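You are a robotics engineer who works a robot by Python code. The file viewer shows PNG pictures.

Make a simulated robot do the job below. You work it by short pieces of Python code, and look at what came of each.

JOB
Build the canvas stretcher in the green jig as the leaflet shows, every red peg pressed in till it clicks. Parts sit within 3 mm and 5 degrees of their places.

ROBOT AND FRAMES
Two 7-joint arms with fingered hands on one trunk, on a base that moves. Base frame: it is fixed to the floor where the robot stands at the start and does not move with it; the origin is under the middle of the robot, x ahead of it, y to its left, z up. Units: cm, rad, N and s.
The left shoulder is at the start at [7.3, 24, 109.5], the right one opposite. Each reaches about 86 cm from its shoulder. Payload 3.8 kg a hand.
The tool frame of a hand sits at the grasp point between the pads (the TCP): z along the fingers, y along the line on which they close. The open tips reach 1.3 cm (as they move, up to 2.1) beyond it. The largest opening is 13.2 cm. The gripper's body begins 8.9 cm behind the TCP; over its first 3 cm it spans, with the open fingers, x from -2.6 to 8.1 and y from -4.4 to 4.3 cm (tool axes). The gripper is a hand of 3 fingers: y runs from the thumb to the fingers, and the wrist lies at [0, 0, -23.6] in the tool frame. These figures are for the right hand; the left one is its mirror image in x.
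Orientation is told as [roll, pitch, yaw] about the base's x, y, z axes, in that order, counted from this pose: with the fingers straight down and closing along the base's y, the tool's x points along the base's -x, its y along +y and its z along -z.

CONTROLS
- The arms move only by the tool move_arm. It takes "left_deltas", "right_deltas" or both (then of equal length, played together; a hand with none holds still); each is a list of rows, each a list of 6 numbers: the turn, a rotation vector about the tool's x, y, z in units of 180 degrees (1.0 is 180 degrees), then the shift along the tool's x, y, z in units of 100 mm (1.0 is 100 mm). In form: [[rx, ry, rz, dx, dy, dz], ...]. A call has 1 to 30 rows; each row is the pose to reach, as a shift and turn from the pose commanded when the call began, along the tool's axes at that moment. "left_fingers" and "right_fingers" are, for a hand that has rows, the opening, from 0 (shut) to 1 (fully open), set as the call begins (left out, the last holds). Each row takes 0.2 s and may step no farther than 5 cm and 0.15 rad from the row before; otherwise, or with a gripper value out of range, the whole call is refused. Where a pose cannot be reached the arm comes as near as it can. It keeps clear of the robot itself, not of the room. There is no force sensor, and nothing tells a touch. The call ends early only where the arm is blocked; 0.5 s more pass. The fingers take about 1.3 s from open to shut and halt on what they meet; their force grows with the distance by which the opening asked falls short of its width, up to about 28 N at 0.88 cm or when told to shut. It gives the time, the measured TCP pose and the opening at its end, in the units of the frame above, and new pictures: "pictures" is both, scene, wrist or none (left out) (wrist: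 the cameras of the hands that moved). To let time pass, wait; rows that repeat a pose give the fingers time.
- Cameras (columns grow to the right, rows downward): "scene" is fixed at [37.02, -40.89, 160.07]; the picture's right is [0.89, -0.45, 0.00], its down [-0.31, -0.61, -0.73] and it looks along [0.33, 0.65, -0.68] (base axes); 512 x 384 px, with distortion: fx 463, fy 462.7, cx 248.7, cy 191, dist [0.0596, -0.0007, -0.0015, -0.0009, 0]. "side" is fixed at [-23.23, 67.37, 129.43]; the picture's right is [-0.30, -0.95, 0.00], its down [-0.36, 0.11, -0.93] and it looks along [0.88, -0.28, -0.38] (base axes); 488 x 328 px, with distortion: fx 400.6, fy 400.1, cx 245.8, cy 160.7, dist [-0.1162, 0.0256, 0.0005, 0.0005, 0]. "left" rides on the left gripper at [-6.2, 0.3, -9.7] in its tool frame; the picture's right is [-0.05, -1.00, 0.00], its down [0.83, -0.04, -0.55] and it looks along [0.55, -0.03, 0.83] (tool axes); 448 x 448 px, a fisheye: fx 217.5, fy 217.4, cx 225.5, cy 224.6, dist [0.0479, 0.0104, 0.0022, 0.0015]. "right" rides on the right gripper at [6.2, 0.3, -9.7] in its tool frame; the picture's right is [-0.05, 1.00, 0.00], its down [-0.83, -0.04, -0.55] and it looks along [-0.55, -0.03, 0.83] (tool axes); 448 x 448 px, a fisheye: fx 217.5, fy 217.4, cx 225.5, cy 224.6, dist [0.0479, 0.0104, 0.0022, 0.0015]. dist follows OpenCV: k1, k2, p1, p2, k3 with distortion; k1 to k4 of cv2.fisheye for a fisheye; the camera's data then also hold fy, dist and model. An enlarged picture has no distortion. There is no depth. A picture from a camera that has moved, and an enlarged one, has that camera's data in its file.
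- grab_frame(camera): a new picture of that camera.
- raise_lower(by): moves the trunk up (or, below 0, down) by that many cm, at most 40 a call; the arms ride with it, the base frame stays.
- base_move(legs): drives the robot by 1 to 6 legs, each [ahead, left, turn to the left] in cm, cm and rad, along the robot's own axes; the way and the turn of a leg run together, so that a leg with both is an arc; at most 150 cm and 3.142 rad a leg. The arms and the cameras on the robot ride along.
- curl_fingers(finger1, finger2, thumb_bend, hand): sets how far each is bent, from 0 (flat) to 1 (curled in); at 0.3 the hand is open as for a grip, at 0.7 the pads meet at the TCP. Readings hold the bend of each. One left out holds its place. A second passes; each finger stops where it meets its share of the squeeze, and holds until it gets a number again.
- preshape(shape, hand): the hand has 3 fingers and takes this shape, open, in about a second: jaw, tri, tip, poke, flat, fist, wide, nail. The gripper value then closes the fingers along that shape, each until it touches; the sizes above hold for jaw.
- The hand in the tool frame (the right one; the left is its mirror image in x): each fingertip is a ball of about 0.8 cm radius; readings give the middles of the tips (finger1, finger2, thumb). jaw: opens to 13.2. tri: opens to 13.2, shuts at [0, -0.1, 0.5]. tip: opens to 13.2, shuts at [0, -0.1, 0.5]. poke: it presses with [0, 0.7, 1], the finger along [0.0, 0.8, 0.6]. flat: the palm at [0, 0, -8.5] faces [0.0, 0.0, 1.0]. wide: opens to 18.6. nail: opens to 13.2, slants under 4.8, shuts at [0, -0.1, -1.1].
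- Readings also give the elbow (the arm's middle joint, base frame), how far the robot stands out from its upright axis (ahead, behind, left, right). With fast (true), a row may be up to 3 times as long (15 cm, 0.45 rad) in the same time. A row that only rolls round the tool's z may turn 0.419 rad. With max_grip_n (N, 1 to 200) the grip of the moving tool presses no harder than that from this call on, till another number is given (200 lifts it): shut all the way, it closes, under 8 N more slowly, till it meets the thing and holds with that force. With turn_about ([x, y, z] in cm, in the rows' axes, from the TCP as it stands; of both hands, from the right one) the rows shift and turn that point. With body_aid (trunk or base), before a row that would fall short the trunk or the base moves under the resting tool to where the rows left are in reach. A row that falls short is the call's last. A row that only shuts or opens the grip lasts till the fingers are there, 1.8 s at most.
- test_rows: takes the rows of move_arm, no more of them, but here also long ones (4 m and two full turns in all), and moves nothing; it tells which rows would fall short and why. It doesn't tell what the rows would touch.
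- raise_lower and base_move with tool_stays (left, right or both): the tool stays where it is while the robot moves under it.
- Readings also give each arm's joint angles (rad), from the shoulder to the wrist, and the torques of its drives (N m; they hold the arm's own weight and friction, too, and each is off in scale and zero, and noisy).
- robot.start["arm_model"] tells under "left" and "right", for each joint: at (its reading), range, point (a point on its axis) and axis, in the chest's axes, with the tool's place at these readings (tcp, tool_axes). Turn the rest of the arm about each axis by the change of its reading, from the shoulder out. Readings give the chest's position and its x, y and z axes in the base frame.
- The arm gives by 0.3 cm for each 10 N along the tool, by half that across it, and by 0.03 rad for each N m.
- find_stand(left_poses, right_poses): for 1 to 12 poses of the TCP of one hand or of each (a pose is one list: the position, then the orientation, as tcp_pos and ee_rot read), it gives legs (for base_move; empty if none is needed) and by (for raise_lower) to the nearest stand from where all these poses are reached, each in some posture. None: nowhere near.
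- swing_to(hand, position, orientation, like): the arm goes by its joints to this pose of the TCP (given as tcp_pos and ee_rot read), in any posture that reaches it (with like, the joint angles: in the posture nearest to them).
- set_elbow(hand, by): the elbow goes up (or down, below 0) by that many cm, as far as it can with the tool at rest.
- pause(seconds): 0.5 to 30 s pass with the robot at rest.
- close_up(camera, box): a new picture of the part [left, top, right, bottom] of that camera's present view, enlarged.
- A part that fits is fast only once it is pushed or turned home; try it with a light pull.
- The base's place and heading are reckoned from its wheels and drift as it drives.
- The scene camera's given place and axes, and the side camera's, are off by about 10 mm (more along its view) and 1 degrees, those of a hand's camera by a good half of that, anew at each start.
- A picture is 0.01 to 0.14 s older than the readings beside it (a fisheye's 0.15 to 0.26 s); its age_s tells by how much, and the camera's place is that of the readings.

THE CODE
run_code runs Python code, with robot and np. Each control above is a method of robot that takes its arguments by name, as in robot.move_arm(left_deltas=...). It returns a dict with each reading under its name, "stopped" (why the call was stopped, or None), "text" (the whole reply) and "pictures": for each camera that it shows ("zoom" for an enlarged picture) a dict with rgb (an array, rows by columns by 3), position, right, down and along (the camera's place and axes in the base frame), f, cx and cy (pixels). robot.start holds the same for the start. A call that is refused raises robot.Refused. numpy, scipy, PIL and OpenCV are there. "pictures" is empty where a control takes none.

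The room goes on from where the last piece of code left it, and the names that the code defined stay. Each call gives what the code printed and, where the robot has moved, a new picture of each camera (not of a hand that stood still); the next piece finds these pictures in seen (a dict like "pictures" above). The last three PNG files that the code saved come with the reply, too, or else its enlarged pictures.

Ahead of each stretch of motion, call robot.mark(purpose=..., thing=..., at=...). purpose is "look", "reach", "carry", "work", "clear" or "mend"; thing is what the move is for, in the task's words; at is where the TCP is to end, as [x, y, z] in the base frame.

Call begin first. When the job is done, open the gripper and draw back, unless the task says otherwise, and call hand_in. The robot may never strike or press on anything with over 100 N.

Request:
begin()

```text
The code runs in /workdir/runs/start0.
time: 0.0
left_tcp_pos: [30.15, 45.61, 106.8]
left_ee_rot: [-0.001, -0.001, 0.0]
left_opening: 13.18
left_shape: jaw
left_bend: [0.3, 0.3, 0.3]
left_fingertips: [[-1.26, 7.36, 0.5], [1.21, 7.43, 0.57], [-0.01, -7.52, 0.4]]
left_joint angles: [1.086, 2.548, -0.67, 2.028, -0.782, 1.44, -1.489]
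left_joint torques: [1.02, 7.45, 4.42, -3.26, 0.07, -0.1, -0.02]
left_elbow: [0.56, 45.94, 132.07]
right_tcp_pos: [36.94, 4.52, 106.44]
right_ee_rot: [0.001, 0.001, -0.002]
right_opening: 13.2
right_shape: jaw
right_bend: [0.3, 0.3, 0.3]
right_fingertips: [[1.23, 7.43, 0.47], [-1.14, 7.39, 0.5], [0.05, -7.47, 0.38]]
right_joint angles: [2.124, 0.527, -0.894, 1.747, 1.838, -1.957, 0.204]
right_joint torques: [14.46, 3.83, 5.78, -1.26, -0.04, -0.06, -0.08]
right_elbow: [39.53, -22.73, 118.14]
trunk travel left (down, up): [-40.0, 8.2]
robot x, y, heading: [-0.11, 0.02, -0.0]
stands out: [45.9, 28.0, 53.9, 30.8]
chest position: [3.32, 0.05, 110.07]
chest axes: [[0.9148, 0.0, -0.4039], [0.0, 1.0, 0.0], [0.4039, 0.0, 0.9148]]
at 0 s; pictures: scene, right, left, side
```

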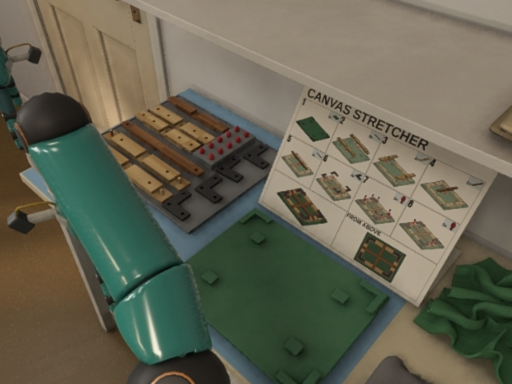

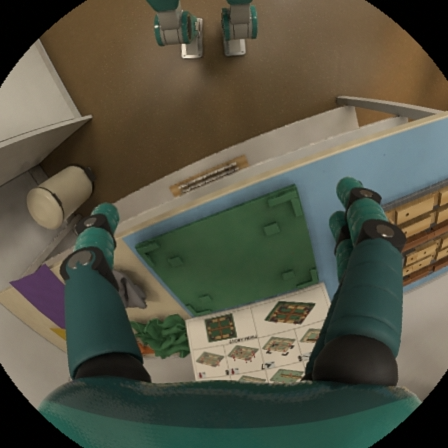

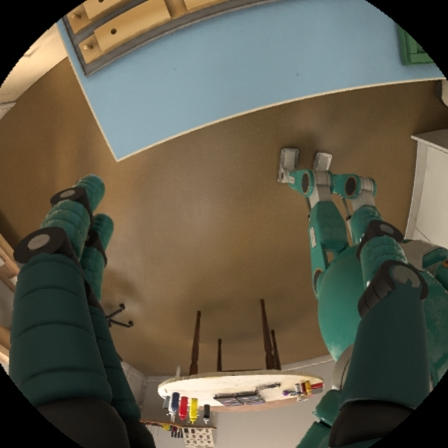

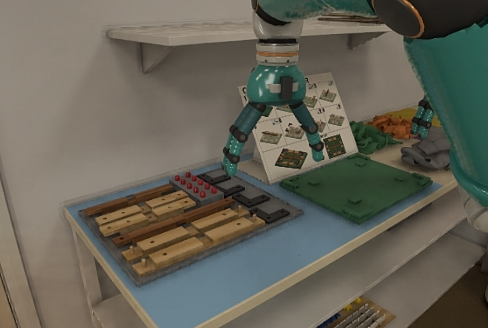

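```python
import numpy as np, cv2
from PIL import Image
print(robot.start.keys())
for k,v in robot.start['pictures'].items():
    print(k,{a:b for a,b in v.items() if a!='rgb'})
print(robot.start['arm_model'])
r=robot.close_up(camera='scene',box=[260,80,500,310])
print({a:b for a,b in r['pictures']['zoom'].items() if a!='rgb'}, r['pictures']['zoom']['rgb'].shape)
r=robot.close_up(camera='scene',box=[90,85,290,235])
r=robot.close_up(camera='scene',box=[180,200,400,384])
```

```text
dict_keys(['stopped', 'text', 'time', 'left_tcp_pos', 'left_ee_rot', 'left_opening', 'left_shape', 'left_bend', 'left_fingertips', 'left_joint angles', 'left_joint torques', 'left_elbow', 'right_tcp_pos', 'right_ee_rot', 'right_opening', 'right_shape', 'right_bend', 'right_fingertips', 'right_joint angles', 'right_joint torques', 'right_elbow', 'trunk travel left (down, up)', 'robot x, y, heading', 'stands out', 'chest position', 'chest axes', 'pictures', 'arm_model'])
scene {'position': array([ 37.02, -40.89, 160.07]), 'right': array([ 0.894 , -0.4481,  0.    ]), 'down': array([-0.3052, -0.6089, -0.7322]), 'along': array([ 0.3281,  0.6546, -0.6811]), 'f': 463.0, 'cx': 248.7, 'cy': 191.0, 'fy': 462.7, 'dist': array([ 0.0596, -0.0007, -0.0015, -0.0009,  0.    ]), 'model': 'radial', 'age_s': 0.074}
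right {'position': array([ 30.6 ,   4.88, 116.17]), 'right': array([ 5.210e-02,  9.987e-01, -9.000e-04]), 'down': array([ 0.8312, -0.043 ,  0.5543]), 'along': array([ 0.5534, -0.0296, -0.8323]), 'f': 217.5, 'cx': 225.5, 'cy': 224.6, 'fy': 217.4, 'dist': array([0.0479, 0.0104, 0.0022, 0.0015]), 'model': 'fisheye', 'age_s': 0.194}
left {'position': array([ 36.35,  45.85, 116.49]), 'right': array([ 5.300e-02, -9.986e-01,  6.000e-04]), 'down': array([-0.8302, -0.0437,  0.5558]), 'along': array([-0.555 , -0.03  , -0.8313]), 'f': 217.5, 'cx': 225.5, 'cy': 224.6, 'fy': 217.4, 'dist': array([0.0479, 0.0104, 0.0022, 0.0015]), 'model': 'fisheye', 'age_s': 0.179}
side {'position': array([-23.23,  67.37, 129.43]), 'right': array([-0.3  , -0.954,  0.   ]), 'down': array([-0.3585,  0.1127, -0.9267]), 'along': array([ 0.884 , -0.278 , -0.3758]), 'f': 400.6, 'cx': 245.8, 'cy': 160.7, 'fy': 400.1, 'dist': array([-0.1162,  0.0256,  0.0005,  0.0005,  0.    ]), 'model': 'radial', 'age_s': 0.075}
{'left': {'at': [1.08577, 2.54748, -0.67021, 2.02737, -0.78121, 1.43937, -1.48877], 'range': [[-1.15192, 2.96706], [-0.40143, 2.56563], [-2.56563, 2.56563], [0.03491, 2.51327], [-2.86234, 2.86234], [-2.00713, 2.00713], [-3.00197, 3.00197]], 'point': [[2.0, 17.39, 0.0], [3.8, 23.97, 1.04], [-1.55, 30.34, 5.97], [-11.71, 45.89, 19.12], [-3.04, 47.17, 23.87], [16.33, 45.54, 29.53], [18.55, 45.54, 24.49]], 'axis': [[0.0, -0.9553, -0.2955], [0.4662, -0.2614, 0.8452], [0.5541, -0.6585, -0.5093], [0.251, 0.7155, -0.652], [-0.9567, 0.0808, -0.2795], [0.0745, 0.9967, 0.0333], [-0.4042, -0.0003, 0.9147]], 'slides': [False, False, False, False, False, False, False], 'tcp': [25.88, 45.54, 7.91], 'tool_axes': [[-0.9147, -0.0003, -0.4042], [-0.0004, 1.0, 0.0002], [0.4042, 0.0003, -0.9147]]}, 'right': {'at': [2.12441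, 0.52691, -0.89448, 1.74725, 1.83713, -1.95599, 0.20438], 'range': [[-1.15192, 2.96706], [-0.40143, 2.56563], [-2.56563, 2.56563], [0.03491, 2.51327], [-2.86234, 2.86234], [-2.00713, 2.00713], [-3.00197, 3.00197]], 'point': [[2.0, -17.39, 0.0], [3.74, -23.37, 2.97], [11.75, -23.99, 8.35], [29.92, -22.73, 22.0], [29.17, -13.79, 26.37], [22.64, 4.57, 31.81], [24.86, 4.57, 26.78]], 'axis': [[0.0, -0.9553, 0.2955], [0.5258, -0.2514, -0.8126], [0.8288, -0.0635, 0.5559], [-0.5298, -0.4085, 0.7433], [-0.3226, 0.9076, 0.2689], [0.8962, 0.2014, 0.3954], [0.4036, 0.0004, -0.9149]], 'slides': [False, False, False, False, False, False, False], 'tcp': [32.18, 4.58, 10.19], 'tool_axes': [[-0.9149, 0.0016, -0.4036], [0.0013, 1.0, 0.001], [0.4036, 0.0004, -0.9149]]}}
{'position': array([ 37.02, -40.89, 160.07]), 'right': array([ 0.894 , -0.4481,  0.    ]), 'down': array([-0.3052, -0.6089, -0.7322]), 'along': array([ 0.3281,  0.6546, -0.6811]), 'f': 775.3, 'cx': 74.0, 'cy': 185.0, 'age_s': 0.074} (384, 512, 3)
at 0 s; pictures: 002_zoom.png, 003_zoom.png, 004_zoom.png
```

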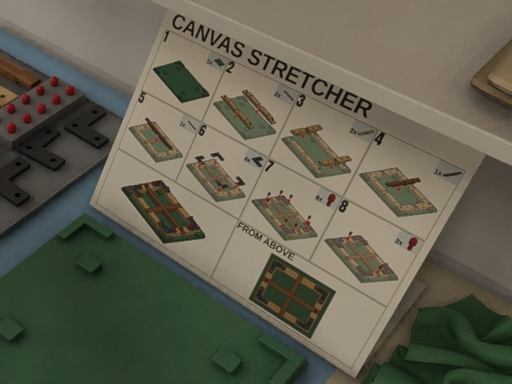

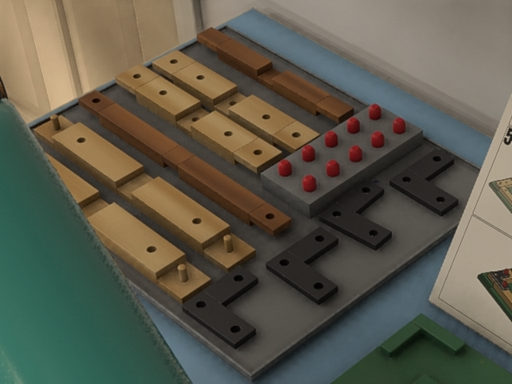

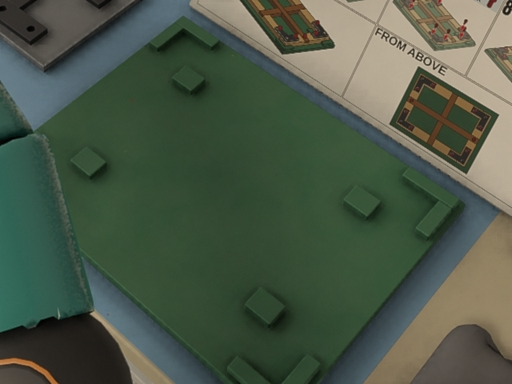

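```python
def zoom(cam,box):
    return robot.close_up(camera=cam,box=[int(b) for b in box])['pictures']['zoom']
def save(name,a): Image.fromarray(a).save(name)
def mont(ims,cols):
    h=max(i.shape[0] for i in ims); w=max(i.shape[1] for i in ims)
    rows=(len(ims)+cols-1)//cols
    M=np.zeros((rows*h,cols*w,3),np.uint8)
    for k,i in enumerate(ims):
        M[(k//cols)*h:(k//cols)*h+i.shape[0],(k%cols)*w:(k%cols)*w+i.shape[1]]=i
    return M
def up(a,s): return cv2.resize(a,None,fx=s,fy=s,interpolation=cv2.INTER_CUBIC)
cs=[(315,125),(353,145),(398,167),(450,190),(300,160),(337,183),(379,205),(425,230),(303,205),(380,253)]
Z=[zoom('scene',[c[0]-36,c[1]-27,c[0]+36,c[1]+27])['rgb'] for c in cs]
save('a.png',mont(Z[:4],2)); save('b.png',mont(Z[4:8],2)); save('c.png',mont(Z[8:],2))
```

```text
at 0 s; pictures: a.png, b.png, c.png
```

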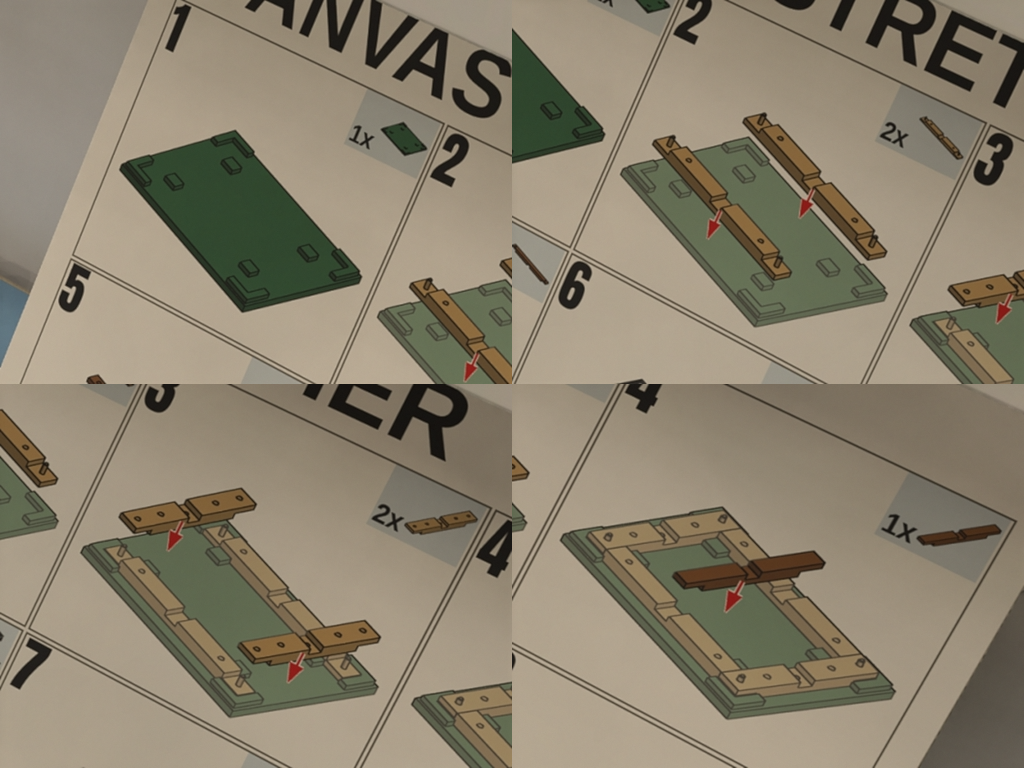

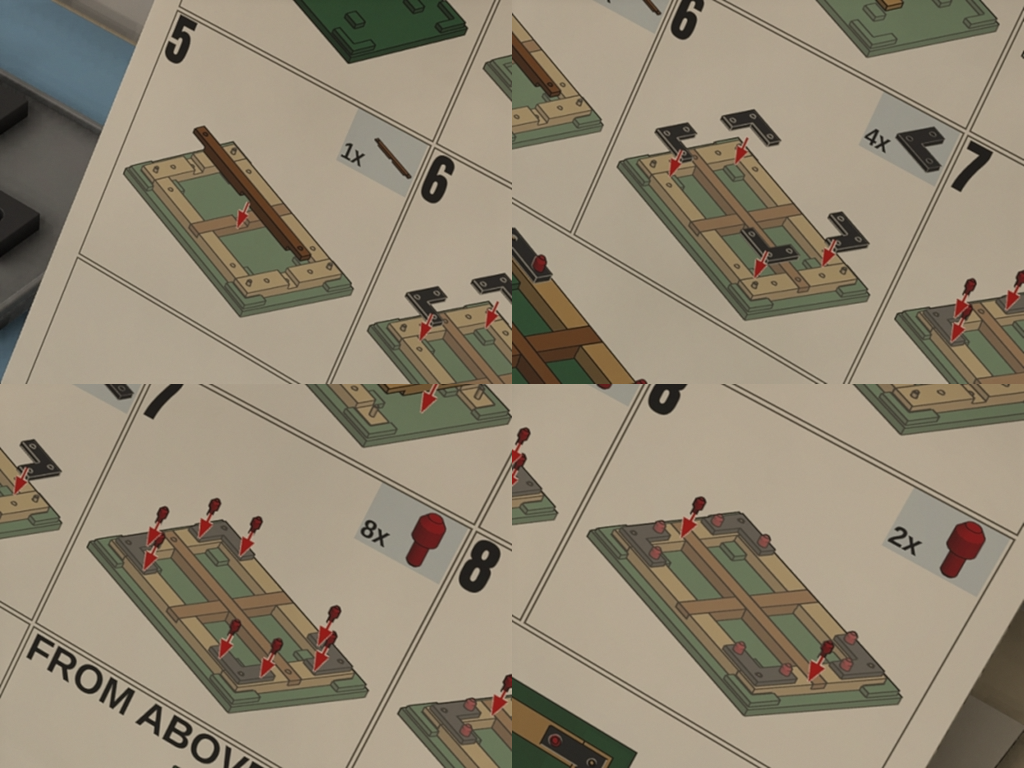

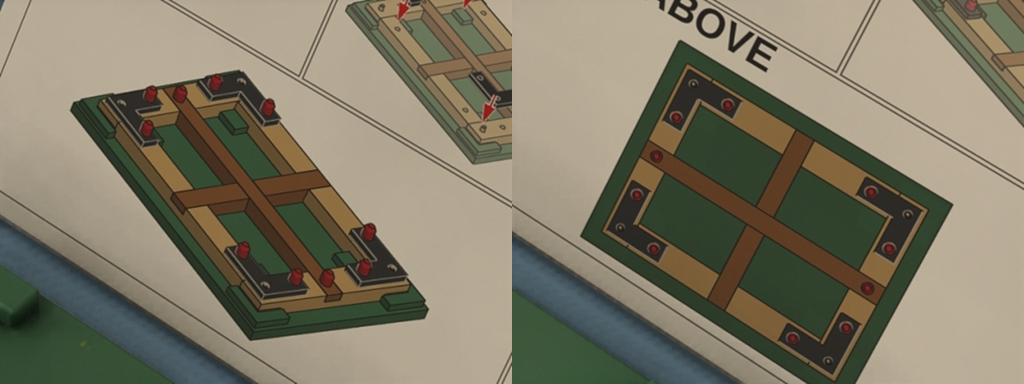

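```python
cs=[(150,120),(200,110),(225,145),(255,155),(130,165),(165,185),(180,208),(215,185)]
Z=[zoom('scene',[c[0]-40,c[1]-30,c[0]+40,c[1]+30])['rgb'] for c in cs]
save('a.png',mont(Z[:4],2)); save('b.png',mont(Z[4:8],2))
cs=[(120,215),(150,255),(200,190),(250,210)]
Z=[zoom('side',[c[0]-54,c[1]-36,c[0]+54,c[1]+36])['rgb'] for c in cs]
save('c.png',mont(Z,2))
```

```text
at 0 s; pictures: a.png, b.png, c.png
```

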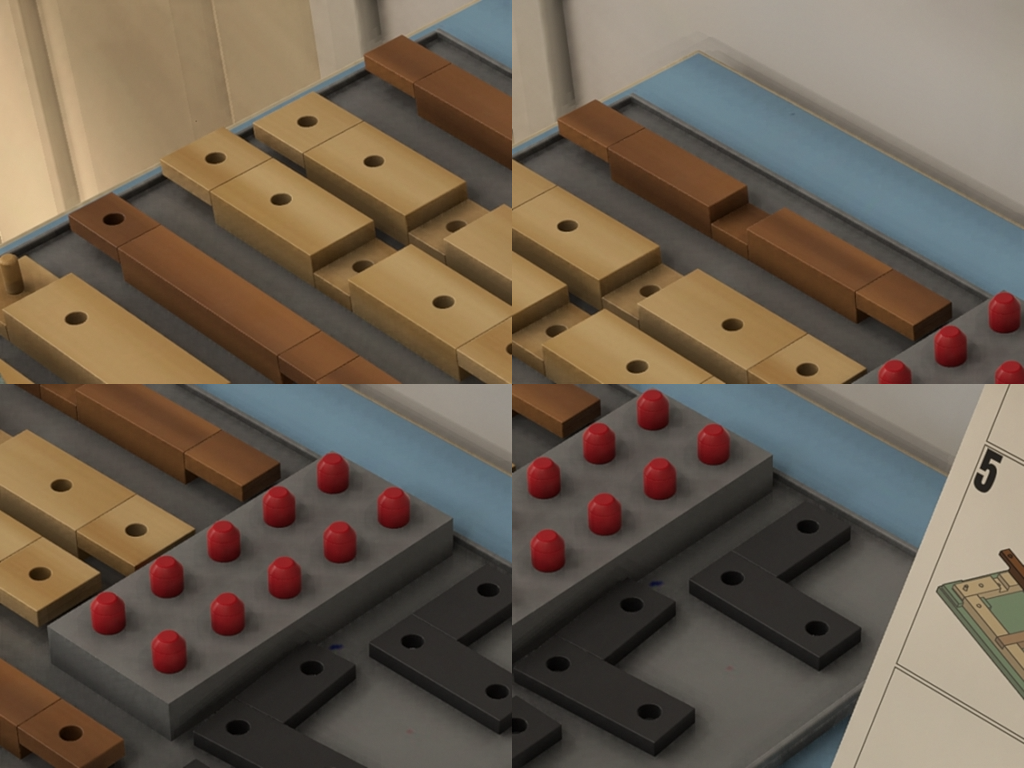

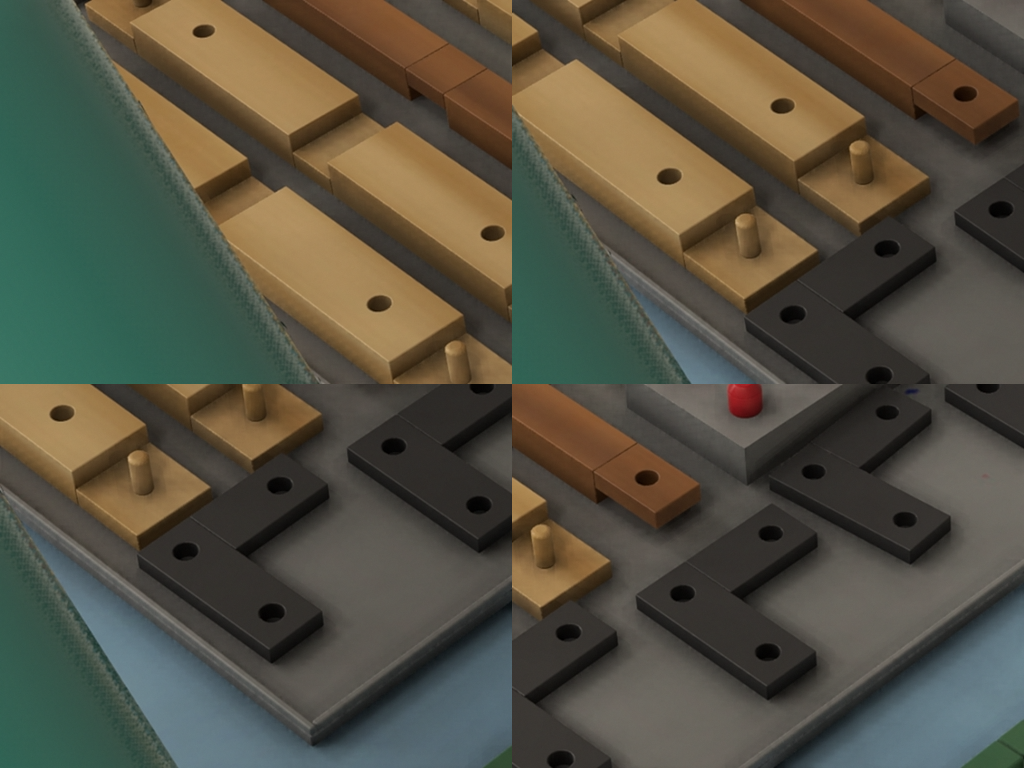

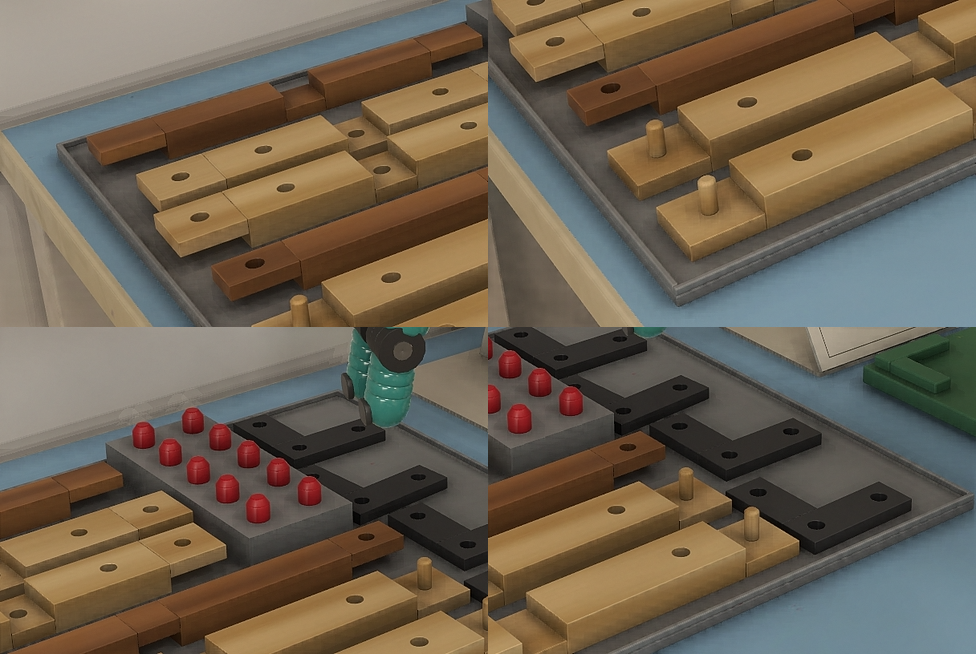

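```python
from scipy.spatial.transform import Rotation as Rot
from scipy.optimize import least_squares
def camR(p): return np.array([p['right'],p['down'],p['along']],float).T
def ray(p,uv):
    uv=np.array(uv,float).reshape(-1,1,2)
    K=np.array([[p['f'],0,p['cx']],[0,p.get('fy',p['f']),p['cy']],[0,0,1.]])
    m=p.get('model')
    if m=='fisheye':
        x=(uv[:,0,0]-K[0,2])/K[0,0]; y=(uv[:,0,1]-K[1,2])/K[1,1]
        td=np.hypot(x,y); t=td.copy(); k=p['dist']
        for i in range(30): t=td/(1+k[0]*t**2+k[1]*t**4+k[2]*t**6+k[3]*t**8)
        s=np.sin(t)/np.maximum(td,1e-9); d=np.c_[x*s,y*s,np.cos(t)]
    elif m=='radial':
        n=cv2.undistortPoints(uv,K,np.array(p['dist'],float))[:,0]; d=np.c_[n,np.ones(len(n))]
    else:
        d=np.c_[(uv[:,0,0]-K[0,2])/K[0,0],(uv[:,0,1]-K[1,2])/K[1,1],np.ones(len(uv))]
    d=d@camR(p).T
    return d/np.linalg.norm(d,axis=1)[:,None]
def proj(p,X):
    X=np.array(X,float).reshape(-1,3); c=(X-p['position'])@camR(p); m=p.get('model')
    fx=p['f']; fy=p.get('fy',fx)
    if m=='fisheye':
        r=np.hypot(c[:,0],c[:,1]); t=np.arctan2(r,c[:,2]); k=p['dist']
        td=t*(1+k[0]*t**2+k[1]*t**4+k[2]*t**6+k[3]*t**8); s=td/np.maximum(r,1e-9)
        x=c[:,0]*s;y=c[:,1]*s
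    else:
        x=c[:,0]/c[:,2];y=c[:,1]/c[:,2]
        if m=='radial':
            k1,k2,p1,p2,k3=p['dist']; r2=x*x+y*y; g=1+k1*r2+k2*r2**2+k3*r2**3
            x,y=x*g+2*p1*x*y+p2*(r2+2*x*x), y*g+p1*(r2+2*y*y)+2*p2*x*y
    return np.c_[fx*x+p['cx'],fy*y+p['cy']]
def onz(p,uv,z):
    d=ray(p,uv); o=np.array(p['position']); t=(z-o[2])/d[:,2]; return o+d*t[:,None]
def tri(obs):
    A=np.zeros((3,3));b=np.zeros(3)
    for p,uv in obs:
        d=ray(p,uv)[0]; M=np.eye(3)-np.outer(d,d); A+=M;b+=M@p['position']
    X=np.linalg.solve(A,b)
    res=[np.linalg.norm(np.cross(X-p['position'],ray(p,uv)[0])) for p,uv in obs]
    return X,np.array(res)
np.set_printoptions(precision=2,suppress=True,linewidth=150)
S0=robot.start['pictures']
cs=[(150,120),(200,110),(225,145),(255,155),(130,165),(165,185),(180,208),(215,185)]
ZS=[zoom('scene',[c[0]-40,c[1]-30,c[0]+40,c[1]+30]) for c in cs]
cs=[(120,215),(150,255),(200,190),(250,210)]
ZD=[zoom('side',[c[0]-54,c[1]-36,c[0]+54,c[1]+36]) for c in cs]
print(ZD[0]['rgb'].shape)
def os_(i,u,v): return (ZS[i],(u-512*(i%2),v-384*((i%4)//2)))
def od_(i,u,v): return (ZD[i],(u-488*(i%2),v-ZD[0]['rgb'].shape[0]*(i//2)))
P={'sb1_l':[os_(0,215,158),od_(0,200,217)],'sb2_l':[os_(0,307,121),od_(0,180,177)],
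'sb1_l2':[os_(0,281,199),od_(0,286,188)],'sb2_l2':[os_(0,374,161),od_(0,263,149)],
'lbr_l':[os_(0,113,219),od_(0,255,264)],'lbr_r':[os_(7,646,478),od_(3,627,448)],
'sb1_r':[os_(2,40,574),od_(2,182,543)],'sb2_r':[os_(2,136,530),od_(2,151,509)],
'lb1_hr':[os_(5,669,176),od_(3,681,552)],'lb2_hr':[os_(5,782,106),od_(3,616,510)],
'lb2_hl':[os_(0,76,318),od_(1,747,102)],
'pl1c':[os_(6,185,551),od_(3,816,525)],'pl1a':[os_(6,271,612),od_(3,878,497)],'pl1b':[os_(6,279,485),od_(3,758,492)],
'pl2c':[os_(7,682,593),od_(3,732,455)],'pl2a':[os_(7,767,652),od_(3,791,431)],
'peg_0':[os_(2,108,597),od_(2,258,498)],'peg_1':[os_(2,169,636),od_(2,309,480)],'peg_8':[os_(2,333,458),od_(2,143,425)],
'dow1':[os_(5,746,219),od_(3,752,510)],
'tray':[os_(6,314,725),od_(3,971,493)]}
for k,o in P.items(): print(k,*tri(o))
zr=zoom('right',[110,160,340,350]);print({a:b for a,b in zr.items() if a!='rgb'})
zr2=zoom('right',[330,150,448,290])
zs=zoom('side',[270,135,445,240])
```

```text
(327, 488, 3)
sb1_l [60.31 74.43 82.87] [1.45 1.45]
sb2_l [65.06 75.51 82.81] [1.48 1.48]
sb1_l2 [62.   70.07 82.83] [1.42 1.42]
sb2_l2 [66.78 71.12 82.8 ] [1.41 1.41]
lbr_l [54.78 71.8  82.92] [1.42 1.42]
lbr_r [64.92 45.44 82.62] [1.1 1.1]
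sb1_r [67.6  55.47 82.68] [1.24 1.24]
sb2_r [72.45 56.49 82.67] [1.27 1.27]
lb1_hr [52.8  45.86 82.82] [1.07 1.07]
lb2_hr [58.11 47.87 82.75] [1.11 1.11]
lb2_hl [51.35 65.49 82.94] [1.32 1.32]
pl1c [54.82 37.76 81.73] [0.96 0.96]
pl1a [56.62 33.45 81.67] [0.9 0.9]
pl1b [59.23 39.51 81.71] [1. 1.]
pl2c [63.94 39.52 81.69] [1.08 1.08]
pl2a [65.68 35.24 81.59] [0.96 0.96]
peg_0 [68.89 50.8  84.21] [1.26 1.26]
peg_1 [70.19 47.45 84.19] [1.18 1.18]
peg_8 [81.46 55.54 84.13] [1.31 1.31]
dow1 [54.52 41.48 83.51] [1.03 1.03]
tray [56.16 28.06 81.18] [0.83 0.83]
{'position': array([ 30.6 ,   4.88, 116.17]), 'right': array([ 0.05,  1.  , -0.  ]), 'down': array([ 0.83, -0.04,  0.55]), 'along': array([ 0.55, -0.03, -0.83]), 'f': 349.7, 'cx': 225.0, 'cy': 159.7, 'age_s': 0.194}
at 0 s; pictures: 039_zoom.png, 040_zoom.png, 041_zoom.png
```

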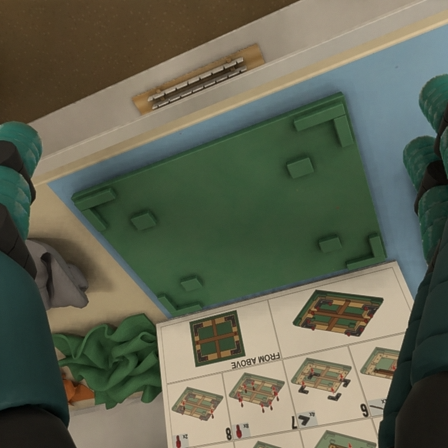

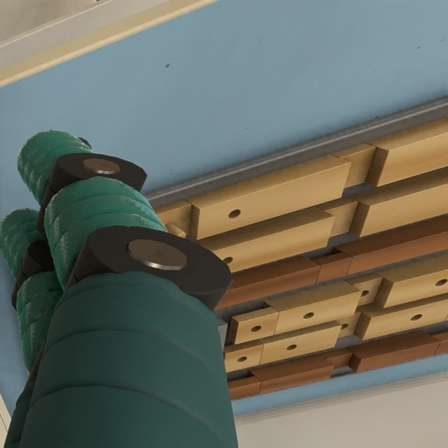

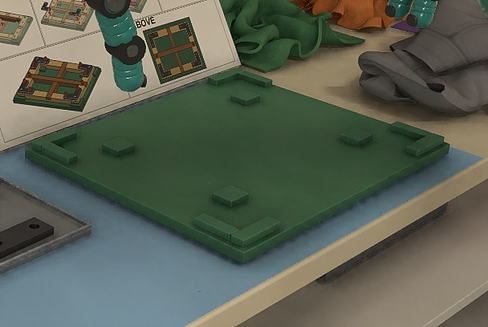

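```python
th=np.radians(21.0)
def uvz(X):
    X=np.array(X,float).reshape(-1,3); c,s=np.cos(th),np.sin(th)
    return np.c_[c*X[:,0]+s*X[:,1],-s*X[:,0]+c*X[:,1],X[:,2]]
for k,o in P.items(): print(k,uvz(tri(o)[0])[0])
zj=zoom('scene',[180,200,400,384])
J={'far_left':[(zj,(184,18)),(zs,(26,147)),(zr,(387,257))],
'far_right':[(zj,(465,203)),(zs,(241,68)),(zr,(172,316))],
'near_left':[(zs,(243,254)),(zr,(341,92))],
'near_right':[(zs,(448,145)),(zr,(72,198))],
'blk_fl':[(zj,(188,77)),(zs,(118,146)),(zr,(330,244))],
'blk_fr':[(zj,(362,199)),(zs,(244,97)),(zr,(192,285))],
'blk_nl':[(zj,(88,160)),(zs,(230,193)),(zr,(301,166))],
'blk_nr':[(zj,(265,304)),(zs,(355,135)),(zr,(143,220))]}
for k,o in J.items():
    X,r=tri(o);print(k,X,uvz(X)[0],r)
print('edge side',uvz(onz(S0['side'],[(158,328),(300,257),(440,187),(65,208)],80.)))
print('edge right',uvz(onz(S0['right'],[(130,232),(300,160),(440,113)],80.)))
print('edge left',uvz(onz(S0['left'],[(117,160),(250,112),(440,79)],80.)))
print('corner scene',uvz(onz(S0['scene'],[(20,173),(190,88)],80.)))
for z in (115,120,125,130):
    print(z,'shelf',uvz(onz(S0['scene'],[(135,0),(512,165)],z))[:,:2].ravel(),uvz(onz(S0['side'],[(170,40),(250,36),(107,31),(385,25)],z))[:,:2].ravel())
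X,r=tri([(S0['scene'],(306,86)),(S0['side'],(238,87))]);print('leaflet top',uvz(X),r)
z1=zoom('side',[90,0,400,110]);
```

```text
sb1_l [82.98 47.88 82.87]
sb2_l [87.8  47.18 82.81]
sb1_l2 [82.99 43.2  82.83]
sb2_l2 [87.83 42.47 82.8 ]
lbr_l [76.87 47.4  82.92]
lbr_r [76.89 19.16 82.62]
sb1_r [82.99 27.56 82.68]
sb2_r [87.88 26.77 82.67]
lb1_hr [65.72 23.89 82.82]
lb2_hr [71.4  23.86 82.75]
lb2_hl [71.41 42.74 82.94]
pl1c [64.71 15.6  81.73]
pl1a [64.85 10.94 81.67]
pl1b [69.46 15.66 81.71]
pl2c [73.85 13.98 81.69]
pl2a [73.95  9.36 81.59]
peg_0 [82.52 22.73 84.21]
peg_1 [82.53 19.14 84.19]
peg_8 [95.95 22.65 84.13]
dow1 [65.77 19.19 83.51]
tray [62.49  6.07 81.18]
far_left [72.95 27.31 81.16] [77.89 -0.65 81.16] [1.1  0.51 0.62]
far_right [85.17 -6.56 81.74] [ 77.17 -36.65  81.74] [0.87 0.4  0.52]
near_left [46.5  16.9  80.49] [49.47 -0.88 80.49] [0.38 0.38]
near_right [ 59.81 -16.76  80.42] [ 49.83 -37.09  80.42] [0.42 0.42]
blk_fl [68.93 18.48 81.9 ] [70.98 -7.45 81.9 ] [1.24 0.5  0.83]
blk_fr [76.86 -1.96 81.77] [ 71.05 -29.38  81.77] [0.89 0.44 0.76]
blk_nl [55.22 13.4  82.15] [56.35 -7.28 82.15] [1.05 0.24 0.89]
blk_nr [63.07 -7.02 81.93] [ 56.36 -29.16  81.93] [0.78 0.32 0.93]
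edge side [[ 49.71  52.06  80.  ]
 [ 49.31  19.67  80.  ]
 [ 47.11 -36.    80.  ]
 [101.51  52.47  80.  ]]
edge right [[ 45.66 -35.94  80.  ]
 [ 45.17   1.24  80.  ]
 [ 45.19  34.08  80.  ]]
edge left [[ 46.82  51.78  80.  ]
 [ 46.49  26.9   80.  ]
 [ 46.47 -12.35  80.  ]]
corner scene [[ 48.36  55.22  80.  ]
 [107.44  54.77  80.  ]]
115 shelf [ 88.35  49.46  86.36 -44.01] [ 149.42   -6.93  142.71  -42.5   227.65   -9.63  168.96 -186.29]
120 shelf [ 80.75  38.27  78.99 -44.83] [ 98.5   20.15  94.12  -3.1  149.62  18.38 111.27 -97.06]
125 shelf [ 73.16  27.08  71.62 -45.66] [47.57 47.23 45.52 36.31 71.59 46.4  53.57 -7.84]
130 shelf [ 65.57  15.88  64.25 -46.48] [-3.35 74.31 -3.08 75.71 -6.44 74.41 -4.12 81.39]
leaflet top [[ 95.69   0.58 106.16]] [0.8 0.8]
at 0 s; pictures: 042_zoom.png, 043_zoom.png
```

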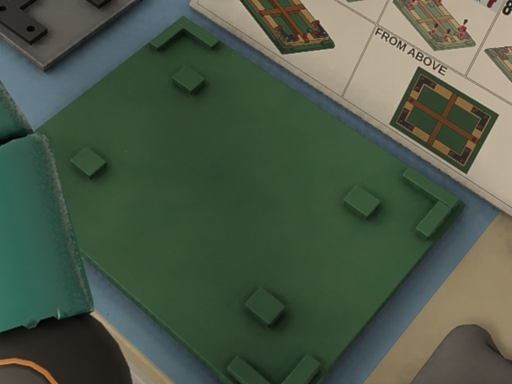

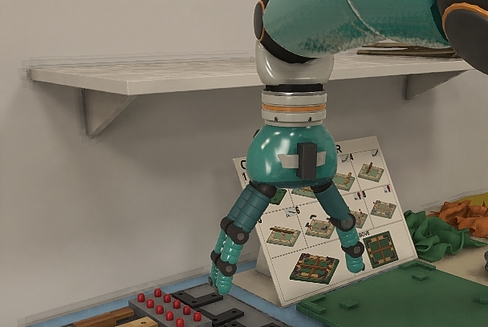

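```python
def xyz(U):
    U=np.array(U,float).reshape(-1,3); c,s=np.cos(th),np.sin(th)
    return np.c_[c*U[:,0]-s*U[:,1],s*U[:,0]+c*U[:,1],U[:,2]]
def pose(u,v,z,yaw): return list(xyz([u,v,z])[0])+[0,0,float(yaw+th)]
for name,yw in (('yaw+90',np.pi/2),('yaw-90',-np.pi/2)):
    L=[pose(65.7,33,82,yw),pose(94,37,82,yw),pose(96,22.6,84,yw),pose(92,10,82,yw),pose(74,-18,83,yw),pose(53.7,-18,83,yw),pose(63.7,-32,83,0),pose(63.7,-4,83,0),pose(73,-32,83,0),pose(54,-32,83,0)]
    try: print(name,robot.find_stand(left_poses=L))
    except Exception as e: print(e)
zl=zoom('left',[250,120,448,400]); zk=zoom('right',[120,0,300,110]); zt=zoom('side',[280,180,488,328])
```

```text
yaw+90 {'stopped': None, 'text': 'legs: [[15.0, 22.5, 0.0], [0.0, 0.0, -1.047]]\nby: 0.0', 'legs': [[15.0, 22.5, 0.0], [0.0, 0.0, -1.047]], 'by': 0.0, 'pictures': {}}
yaw-90 {'stopped': None, 'text': 'legs: [[15.0, 22.5, 0.0], [0.0, 0.0, -1.047]]\nby: 0.0', 'legs': [[15.0, 22.5, 0.0], [0.0, 0.0, -1.047]], 'by': 0.0, 'pictures': {}}
at 0 s; pictures: scene, side, 046_zoom.png, 047_zoom.png, 048_zoom.png
```

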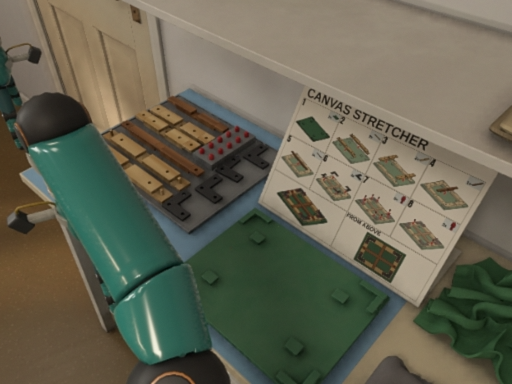

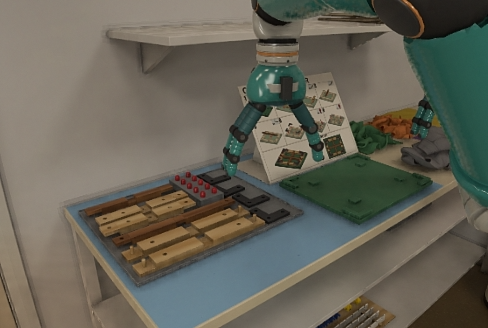

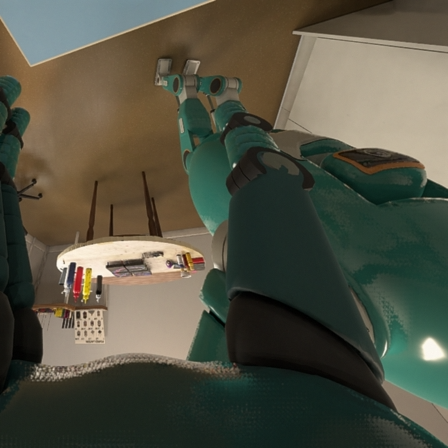

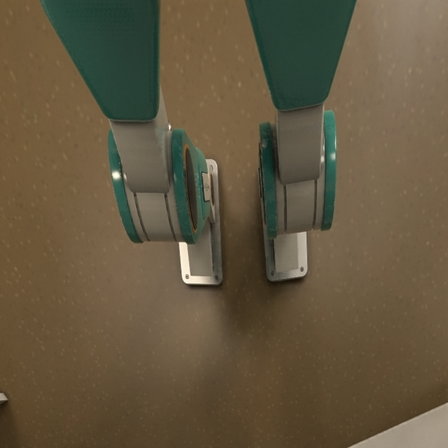

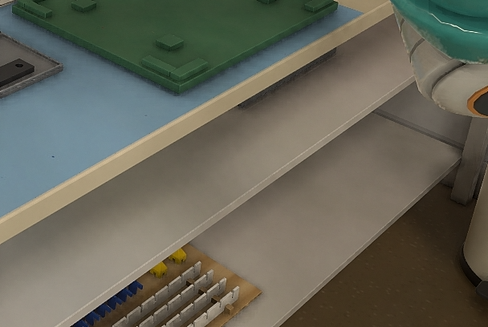

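```python
for a,b in [((305,280),(159,60)),((184,284),(190,62)),((298,205),(173,84)),((155,215),(214,85)),((298,108),(187,100))]:
    print(tri([(zk,a),(zl,b)]))
for z in (40,45,50,55,60,65): print(z,uvz(onz(zt,[(75,327),(415,82)],z))[:,:2].ravel(),uvz(onz(zr,[(20,112),(345,0)],z))[:,:2].ravel())
AM=robot.start['arm_model']
def fk(side,q,chest_p,chest_A):
    m=AM[side]; pts=np.array(m['point'],float); ax=np.array(m['axis'],float); ax/=np.linalg.norm(ax,axis=1)[:,None]
    R=np.eye(3); t=np.zeros(3); Ps=[];As=[]
    for i in range(7):
        Ps.append(R@pts[i]+t); As.append(R@ax[i])
        Ri=Rot.from_rotvec(ax[i]*(q[i]-m['at'][i])).as_matrix()
        t=t+R@(pts[i]-Ri@pts[i]); R=R@Ri
    p=R@np.array(m['tcp'])+t; T=R@np.array(m['tool_axes']).T
    A=np.array(chest_A).T
    return A@p+chest_p, A@T, np.array(Ps)@A.T+chest_p, np.array(As)@A.T
R0=np.diag([-1.,1,-1])
def eeR(rpy): return Rot.from_euler('xyz',rpy).as_matrix()@R0
s=robot.start
p,T,Ps,As=fk('left',s['left_joint angles'],np.array(s['chest position']),s['chest axes']);print(p,T,Ps,sep='\n')
def ik(side,p,T,cp,cA,q0,it=80,w0=0.0):
    rg=np.array(AM[side]['range']); q=np.array(q0,float)
    for k in range(it):
        pp,TT,Ps,As=fk(side,q,cp,cA)
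        e=np.r_[(p-pp)/30,Rot.from_matrix(T@TT.T).as_rotvec()]
        if np.linalg.norm(e)<2e-4: break
        Jm=np.r_[np.cross(As,pp-Ps).T/30,As.T]
        n=np.linalg.norm(e); e=e*min(1,0.4/n)
        free=np.ones(7,bool)
        for r in range(3):
            Jf=Jm*free; dq=Jf.T@np.linalg.solve(Jf@Jf.T+2e-3*np.eye(6),e)
            bad=((q+dq<rg[:,0]+.05)|(q+dq>rg[:,1]-.05))&free
            if not bad.any(): break
            free&=~bad
        q=np.clip(q+dq,rg[:,0]+.05,rg[:,1]-.05)
    pp,TT,Ps,As=fk(side,q,cp,cA)
    return q,np.linalg.norm(p-pp)+30*np.linalg.norm(Rot.from_matrix(T@TT.T).as_rotvec()),Ps
```

```text
(array([11.64, 14.55,  6.45]), array([0.9, 0.9]))
(array([  7.09, -16.88, -13.54]), array([1.24, 1.24]))
(array([ 6.11, 11.31, 33.11]), array([1.8, 1.8]))
(array([  6.37, -12.14,  33.13]), array([1.43, 1.43]))
(array([ 4.14,  9.83, 50.4 ]), array([0.84, 0.84]))
40 [  58.73    3.33   59.47 -101.37] [ 44.08 -66.47  51.24  10.56]
45 [ 55.58   7.13  56.28 -91.72] [ 43.18 -62.53  49.86   9.45]
50 [ 52.44  10.93  53.09 -82.07] [ 42.27 -58.59  48.49   8.34]
55 [ 49.29  14.72  49.91 -72.42] [ 41.37 -54.64  47.12   7.22]
60 [ 46.14  18.52  46.72 -62.77] [ 40.47 -50.7   45.74   6.11]
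65 [ 43.    22.31  43.53 -53.12] [ 39.56 -46.76  44.37   4.99]
[ 30.16  45.6  106.86]
[[-1.  0. -0.]
 [ 0.  1.  0.]
 [ 0.  0. -1.]]
[[  5.15  17.44 109.26]
 [  7.22  24.02 109.49]
 [  4.31  30.39 116.16]
 [  0.32  45.93 132.3 ]
 [ 10.17  47.21 133.14]
 [ 30.17  45.57 130.5 ]
 [ 30.17  45.58 124.99]]
at 0 s; pictures: none, as the robot has not moved
```

```python
def sz(i,pts,z):
    return uvz(np.array([onz(*os_(i,*p),z)[0] for p in pts]))
zt_=81.6
print('sb1',sz(0,[(163,161),(222,127),(211,190),(270,158),(313,256),(374,222),(349,282),(215,158),(281,199)],zt_))
print('sb2',sz(0,[(254,122),(311,91),(304,153),(361,120),(407,217),(466,183),(307,121)],zt_))
print('lbr',sz(0,[(70,213),(113,193),(118,249),(160,225),(278,353),(320,330),(113,219)],zt_))
print('sbr',sz(1,[(559,117),(597,99),(609,149),(645,128),(710,208),(747,187),(748,229),(786,208),(857,292),(913,326),(951,304)],zt_))
print('lb',sz(5,[(681,235),(753,190),(797,165),(864,119),(669,176),(782,106),(577,60),(619,37)],zt_))
print('pl',sz(6,[(139,556),(272,650),(322,614),(241,554),(328,487),(285,453),(185,551),(271,612),(279,485)],zt_-1.1))
```

```text
sb1 [[84.01 53.03 81.6 ]
 [87.7  53.28 81.6 ]
 [84.03 49.46 81.6 ]
 [87.56 49.52 81.6 ]
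 [83.85 41.89 81.6 ]
 [87.45 41.9  81.6 ]
 [83.66 39.16 81.6 ]
 [85.82 51.43 81.6 ]
 [85.75 46.49 81.6 ]]
sb2 [[89.   52.49 81.6 ]
 [92.59 52.6  81.6 ]
 [88.91 48.66 81.6 ]
 [92.56 48.85 81.6 ]
 [88.73 41.08 81.6 ]
 [92.39 41.15 81.6 ]
 [90.76 50.69 81.6 ]]
lbr [[78.5  52.77 81.6 ]
 [80.82 52.62 81.6 ]
 [78.25 48.83 81.6 ]
 [80.7  48.94 81.6 ]
 [78.21 37.42 81.6 ]
 [80.5  37.36 81.6 ]
 [79.54 50.92 81.6 ]]
sbr [[96.66 53.34 81.6 ]
 [99.03 53.23 81.6 ]
 [96.4  49.31 81.6 ]
 [98.85 49.45 81.6 ]
 [96.23 41.87 81.6 ]
 [98.64 41.9  81.6 ]
 [96.23 39.25 81.6 ]
 [98.65 39.22 81.6 ]
 [96.09 31.82 81.6 ]
 [95.93 28.07 81.6 ]
 [98.3  28.   81.6 ]]
lb [[65.79 23.02 81.6 ]
 [69.36 22.97 81.6 ]
 [71.5  22.82 81.6 ]
 [75.16 22.97 81.6 ]
 [67.65 26.07 81.6 ]
 [73.45 26.04 81.6 ]
 [69.64 34.57 81.6 ]
 [71.75 34.48 81.6 ]]
pl [[65.12 18.52 80.5 ]
 [65.24 11.06 80.5 ]
 [67.74 11.07 80.5 ]
 [67.82 15.73 80.5 ]
 [72.59 16.04 80.5 ]
 [72.77 18.75 80.5 ]
 [66.48 17.43 80.5 ]
 [66.53 12.56 80.5 ]
 [71.37 17.54 80.5 ]]
at 0 s; pictures: none, as the robot has not moved
```

```python
cp0=np.array([3.43,0.03,110.07]); cA0=np.array(s['chest axes'])
def Rz(a): return Rot.from_rotvec([0,0,a]).as_matrix()
D=np.radians
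keys=[(65.7,36,82,90),(71.4,30,82,90),(95,40,82,90),(97,22.6,84,90),(93,10,81,90),(93,10,81,180),(93,10,81,0),(74,-15,83,90),(53.7,-15,83,90),(53.7,-15,92,90),(63.7,-32.6,83,0),(63.7,-32.6,83,180),(63.7,-4,83,0),(63.7,-4,83,180),(73,-32.6,84,90),(54,-32.6,84,90),(54,-5,84,90),(54,-5,84,0),(54,-5,84,180),(73,-32.6,84,180),(73,-32.6,84,0)]
rng=np.random.default_rng(0)
rg=np.array(AM['left']['range'])
def evalstand(uc,vc,psi,n=6):
    R=Rz(D(psi)); cp=R@cp0+[uc,vc,0]; cA=cA0@R.T
    out=[]
    for (u,v,z,y) in keys:
        best=None
        for t in range(n):
            q0=np.array([2.1,0.6,0.9,1.5,-1.8,1.6,0])+rng.normal(0,.6,7) if t%2 else np.array(s['left_joint angles'])+rng.normal(0,.6,7)
            q,e,Ps=ik('left',np.array([u,v,z]),Rz(D(y))@R0,cp,cA,np.clip(q0,rg[:,0]+.1,rg[:,1]-.1),it=40)
            if e<0.1:
                m=np.min(np.minimum(q-rg[:,0],rg[:,1]-q))
                if best is None or m>best[0]: best=(m,q,Ps[3])
        out.append(best)
    return out
import time;t0=time.time()
for st in [(25,0,-30),(24,0,-21),(24,4,-40),(26,-4,-15)]:
    o=evalstand(*st); print(st,' '.join('%.2f'%b[0] if b else ' -- ' for b in o),time.time()-t0)
for k,b in zip(keys,evalstand(24,2,-30)): print(k,b)
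```

```text
(25, 0, -30) 0.11 0.24 0.71 0.30 0.56 0.26 0.40 0.58 0.30 0.12 0.39 0.60 0.11 0.10 0.74 0.23  --   --   --   --  0.58 0.9571635723114014
(24, 0, -21) 0.23 0.35 0.51 0.52 0.67 0.15 0.38 0.59 0.17 0.19 0.53  --  0.29 0.23 0.45 0.43 0.10 0.12 0.12 0.45 0.45 1.756479024887085
(24, 4, -40) 0.14 0.21 0.60 0.62 0.68 0.23 0.85 0.25 0.31 0.30 0.42 0.19 0.13 0.13 0.29 0.58  --   --   --   --  0.35 2.5654654502868652
(26, -4, -15) 0.34 0.42 0.32 0.51 0.47 0.31 0.39 0.72 0.37 0.31 0.47 0.49 0.10 0.21 0.38 0.46 0.05 0.05 0.05 0.11 0.46 3.4039032459259033
(65.7, 36, 82, 90) (np.float64(0.2005065234842478), array([-0.76,  1.12,  0.96,  2.31, -1.71,  1.49,  0.71]), array([ 41.33,  53.1 , 108.49]))
(71.4, 30, 82, 90) (np.float64(0.2639944106382863), array([-0.25,  1.19,  0.7 ,  2.23, -1.77,  1.74,  0.86]), array([ 49.97,  50.37, 101.11]))
(95, 40, 82, 90) (np.float64(0.8169913197038918), array([ 1.55,  1.73, -1.68,  1.05, -1.06,  1.19,  0.08]), array([ 66.7 ,  39.71, 115.33]))
(97, 22.6, 84, 90) (np.float64(0.5383125004236824), array([ 1.32,  1.5 , -0.97,  1.2 , -1.5 ,  1.47,  0.55]), array([ 70.23,  35.64, 110.44]))
(93, 10, 81, 90) (np.float64(0.36107673903661897), array([ 1.19,  1.22, -0.62,  1.38, -1.81,  1.65,  0.88]), array([ 71.78,  31.02, 103.08]))
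(93, 10, 81, 180) (np.float64(0.3923789357786105), array([ 1.21,  1.24, -0.68,  1.38, -1.77,  1.61,  2.46]), array([ 71.9 ,  31.17, 103.9 ]))
(93, 10, 81, 0) (np.float64(0.7357691706254021), array([ 1.7 ,  1.39, -1.5 ,  1.4 , -1.4 ,  1.27, -0.68]), array([ 72.74,  30.39, 112.94]))
(74, -15, 83, 90) (np.float64(0.37385786669975984), array([ 1.63,  0.84, -1.09,  1.67, -1.73,  1.63,  1.69]), array([ 74.49,  14.87, 105.23]))
(53.7, -15, 83, 90) (np.float64(0.18019926073551495), array([ 1.56,  0.56, -1.07,  2.12, -1.82,  1.83,  2.33]), array([71.48,  8.05, 99.78]))
(53.7, -15, 92, 90) (np.float64(0.12500364216040638), array([ 1.75,  0.59, -0.96,  2.12, -1.56,  1.88,  2.4 ]), array([ 72.51,   6.36, 106.48]))
(63.7, -32.6, 83, 0) (np.float64(0.6365340761231117), array([ 2.28,  0.28, -1.93,  1.15, -1.02,  1.13,  0.11]), array([ 64.25,  -4.94, 118.02]))
(63.7, -32.6, 83, 180) (np.float64(0.07125152862125583), array([ 1.93,  0.3 , -1.32,  1.15, -1.63,  1.52, -2.93]), array([ 67.02,  -2.94, 108.43]))
(63.7, -4, 83, 0) (np.float64(0.23200047095723475), array([ 2.54,  0.98, -2.33,  2.28, -1.43,  0.74,  0.46]), array([ 70.17,  15.55, 128.33]))
(63.7, -4, 83, 180) (np.float64(0.22009550520909826), array([ 1.66,  1.15, -1.27,  2.29, -1.67,  1.48, -2.66]), array([ 74.69,  23.65, 109.58]))
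(73, -32.6, 84, 90) None
(54, -32.6, 84, 90) (np.float64(0.5698794604017416), array([ 2.04,  0.24, -1.44,  1.34, -1.52,  1.44,  2.05]), array([ 65.1 ,  -5.1 , 111.43]))
(54, -5, 84, 90) (np.float64(0.0543339122756219), array([ 1.41,  0.78, -0.95,  2.46, -1.75,  1.89,  2.4 ]), array([72.88, 16.38, 98.67]))
(54, -5, 84, 0) (np.float64(0.05540244507607728), array([ 1.37,  0.76, -0.91,  2.46, -1.77,  1.94,  0.82]), array([72.42, 16.29, 97.54]))
(54, -5, 84, 180) (np.float64(0.055783934130625656), array([ 1.37,  0.76, -0.92,  2.46, -1.77,  1.93, -2.32]), array([72.44, 16.29, 97.59]))
(73, -32.6, 84, 180) (np.float64(0.07009655799379932), array([ 1.66, -0.19,  0.18,  0.8 , -0.09, -1.94, -0.57]), array([57.65, -8.17, 99.73]))
(73, -32.6, 84, 0) (np.float64(0.36127521053551903), array([ 1.85,  0.24, -1.04,  0.81, -1.87,  1.65, -0.13]), array([ 66.19,  -3.5 , 106.27]))
at 0 s; pictures: none, as the robot has not moved
```

```python
zl2=zoom('left',[50,0,190,110]); zl3=zoom('left',[340,0,448,110])
zsh=zoom('side',[100,10,190,80]); zsh2=zoom('scene',[380,100,500,190]);zsh3=zoom('scene',[120,0,240,90]); zf=zoom('side',[210,100,340,186])
save('a.png',mont([zl2['rgb'],zl3['rgb'],zsh['rgb'],zf['rgb']],2)); save('b.png',mont([zsh2['rgb'],zsh3['rgb']],2))
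print(robot.test_rows(left_deltas=[[0,0,0,0,0,.4]]))
```

```text
{'stopped': None, 'text': 'every row is in reach\nleft fingertips at the last pose, as now bent (base frame): [[31.4, 52.9, 102.4], [29.0, 52.9, 102.4], [30.2, 38.0, 102.5]]', 'every row is in reach': '', 'left fingertips at the last pose, as now bent (base frame)': [[31.4, 52.9, 102.4], [29.0, 52.9, 102.4], [30.2, 38.0, 102.5]], 'pictures': {}}
at 0 s; pictures: scene, side, a.png, b.png
```

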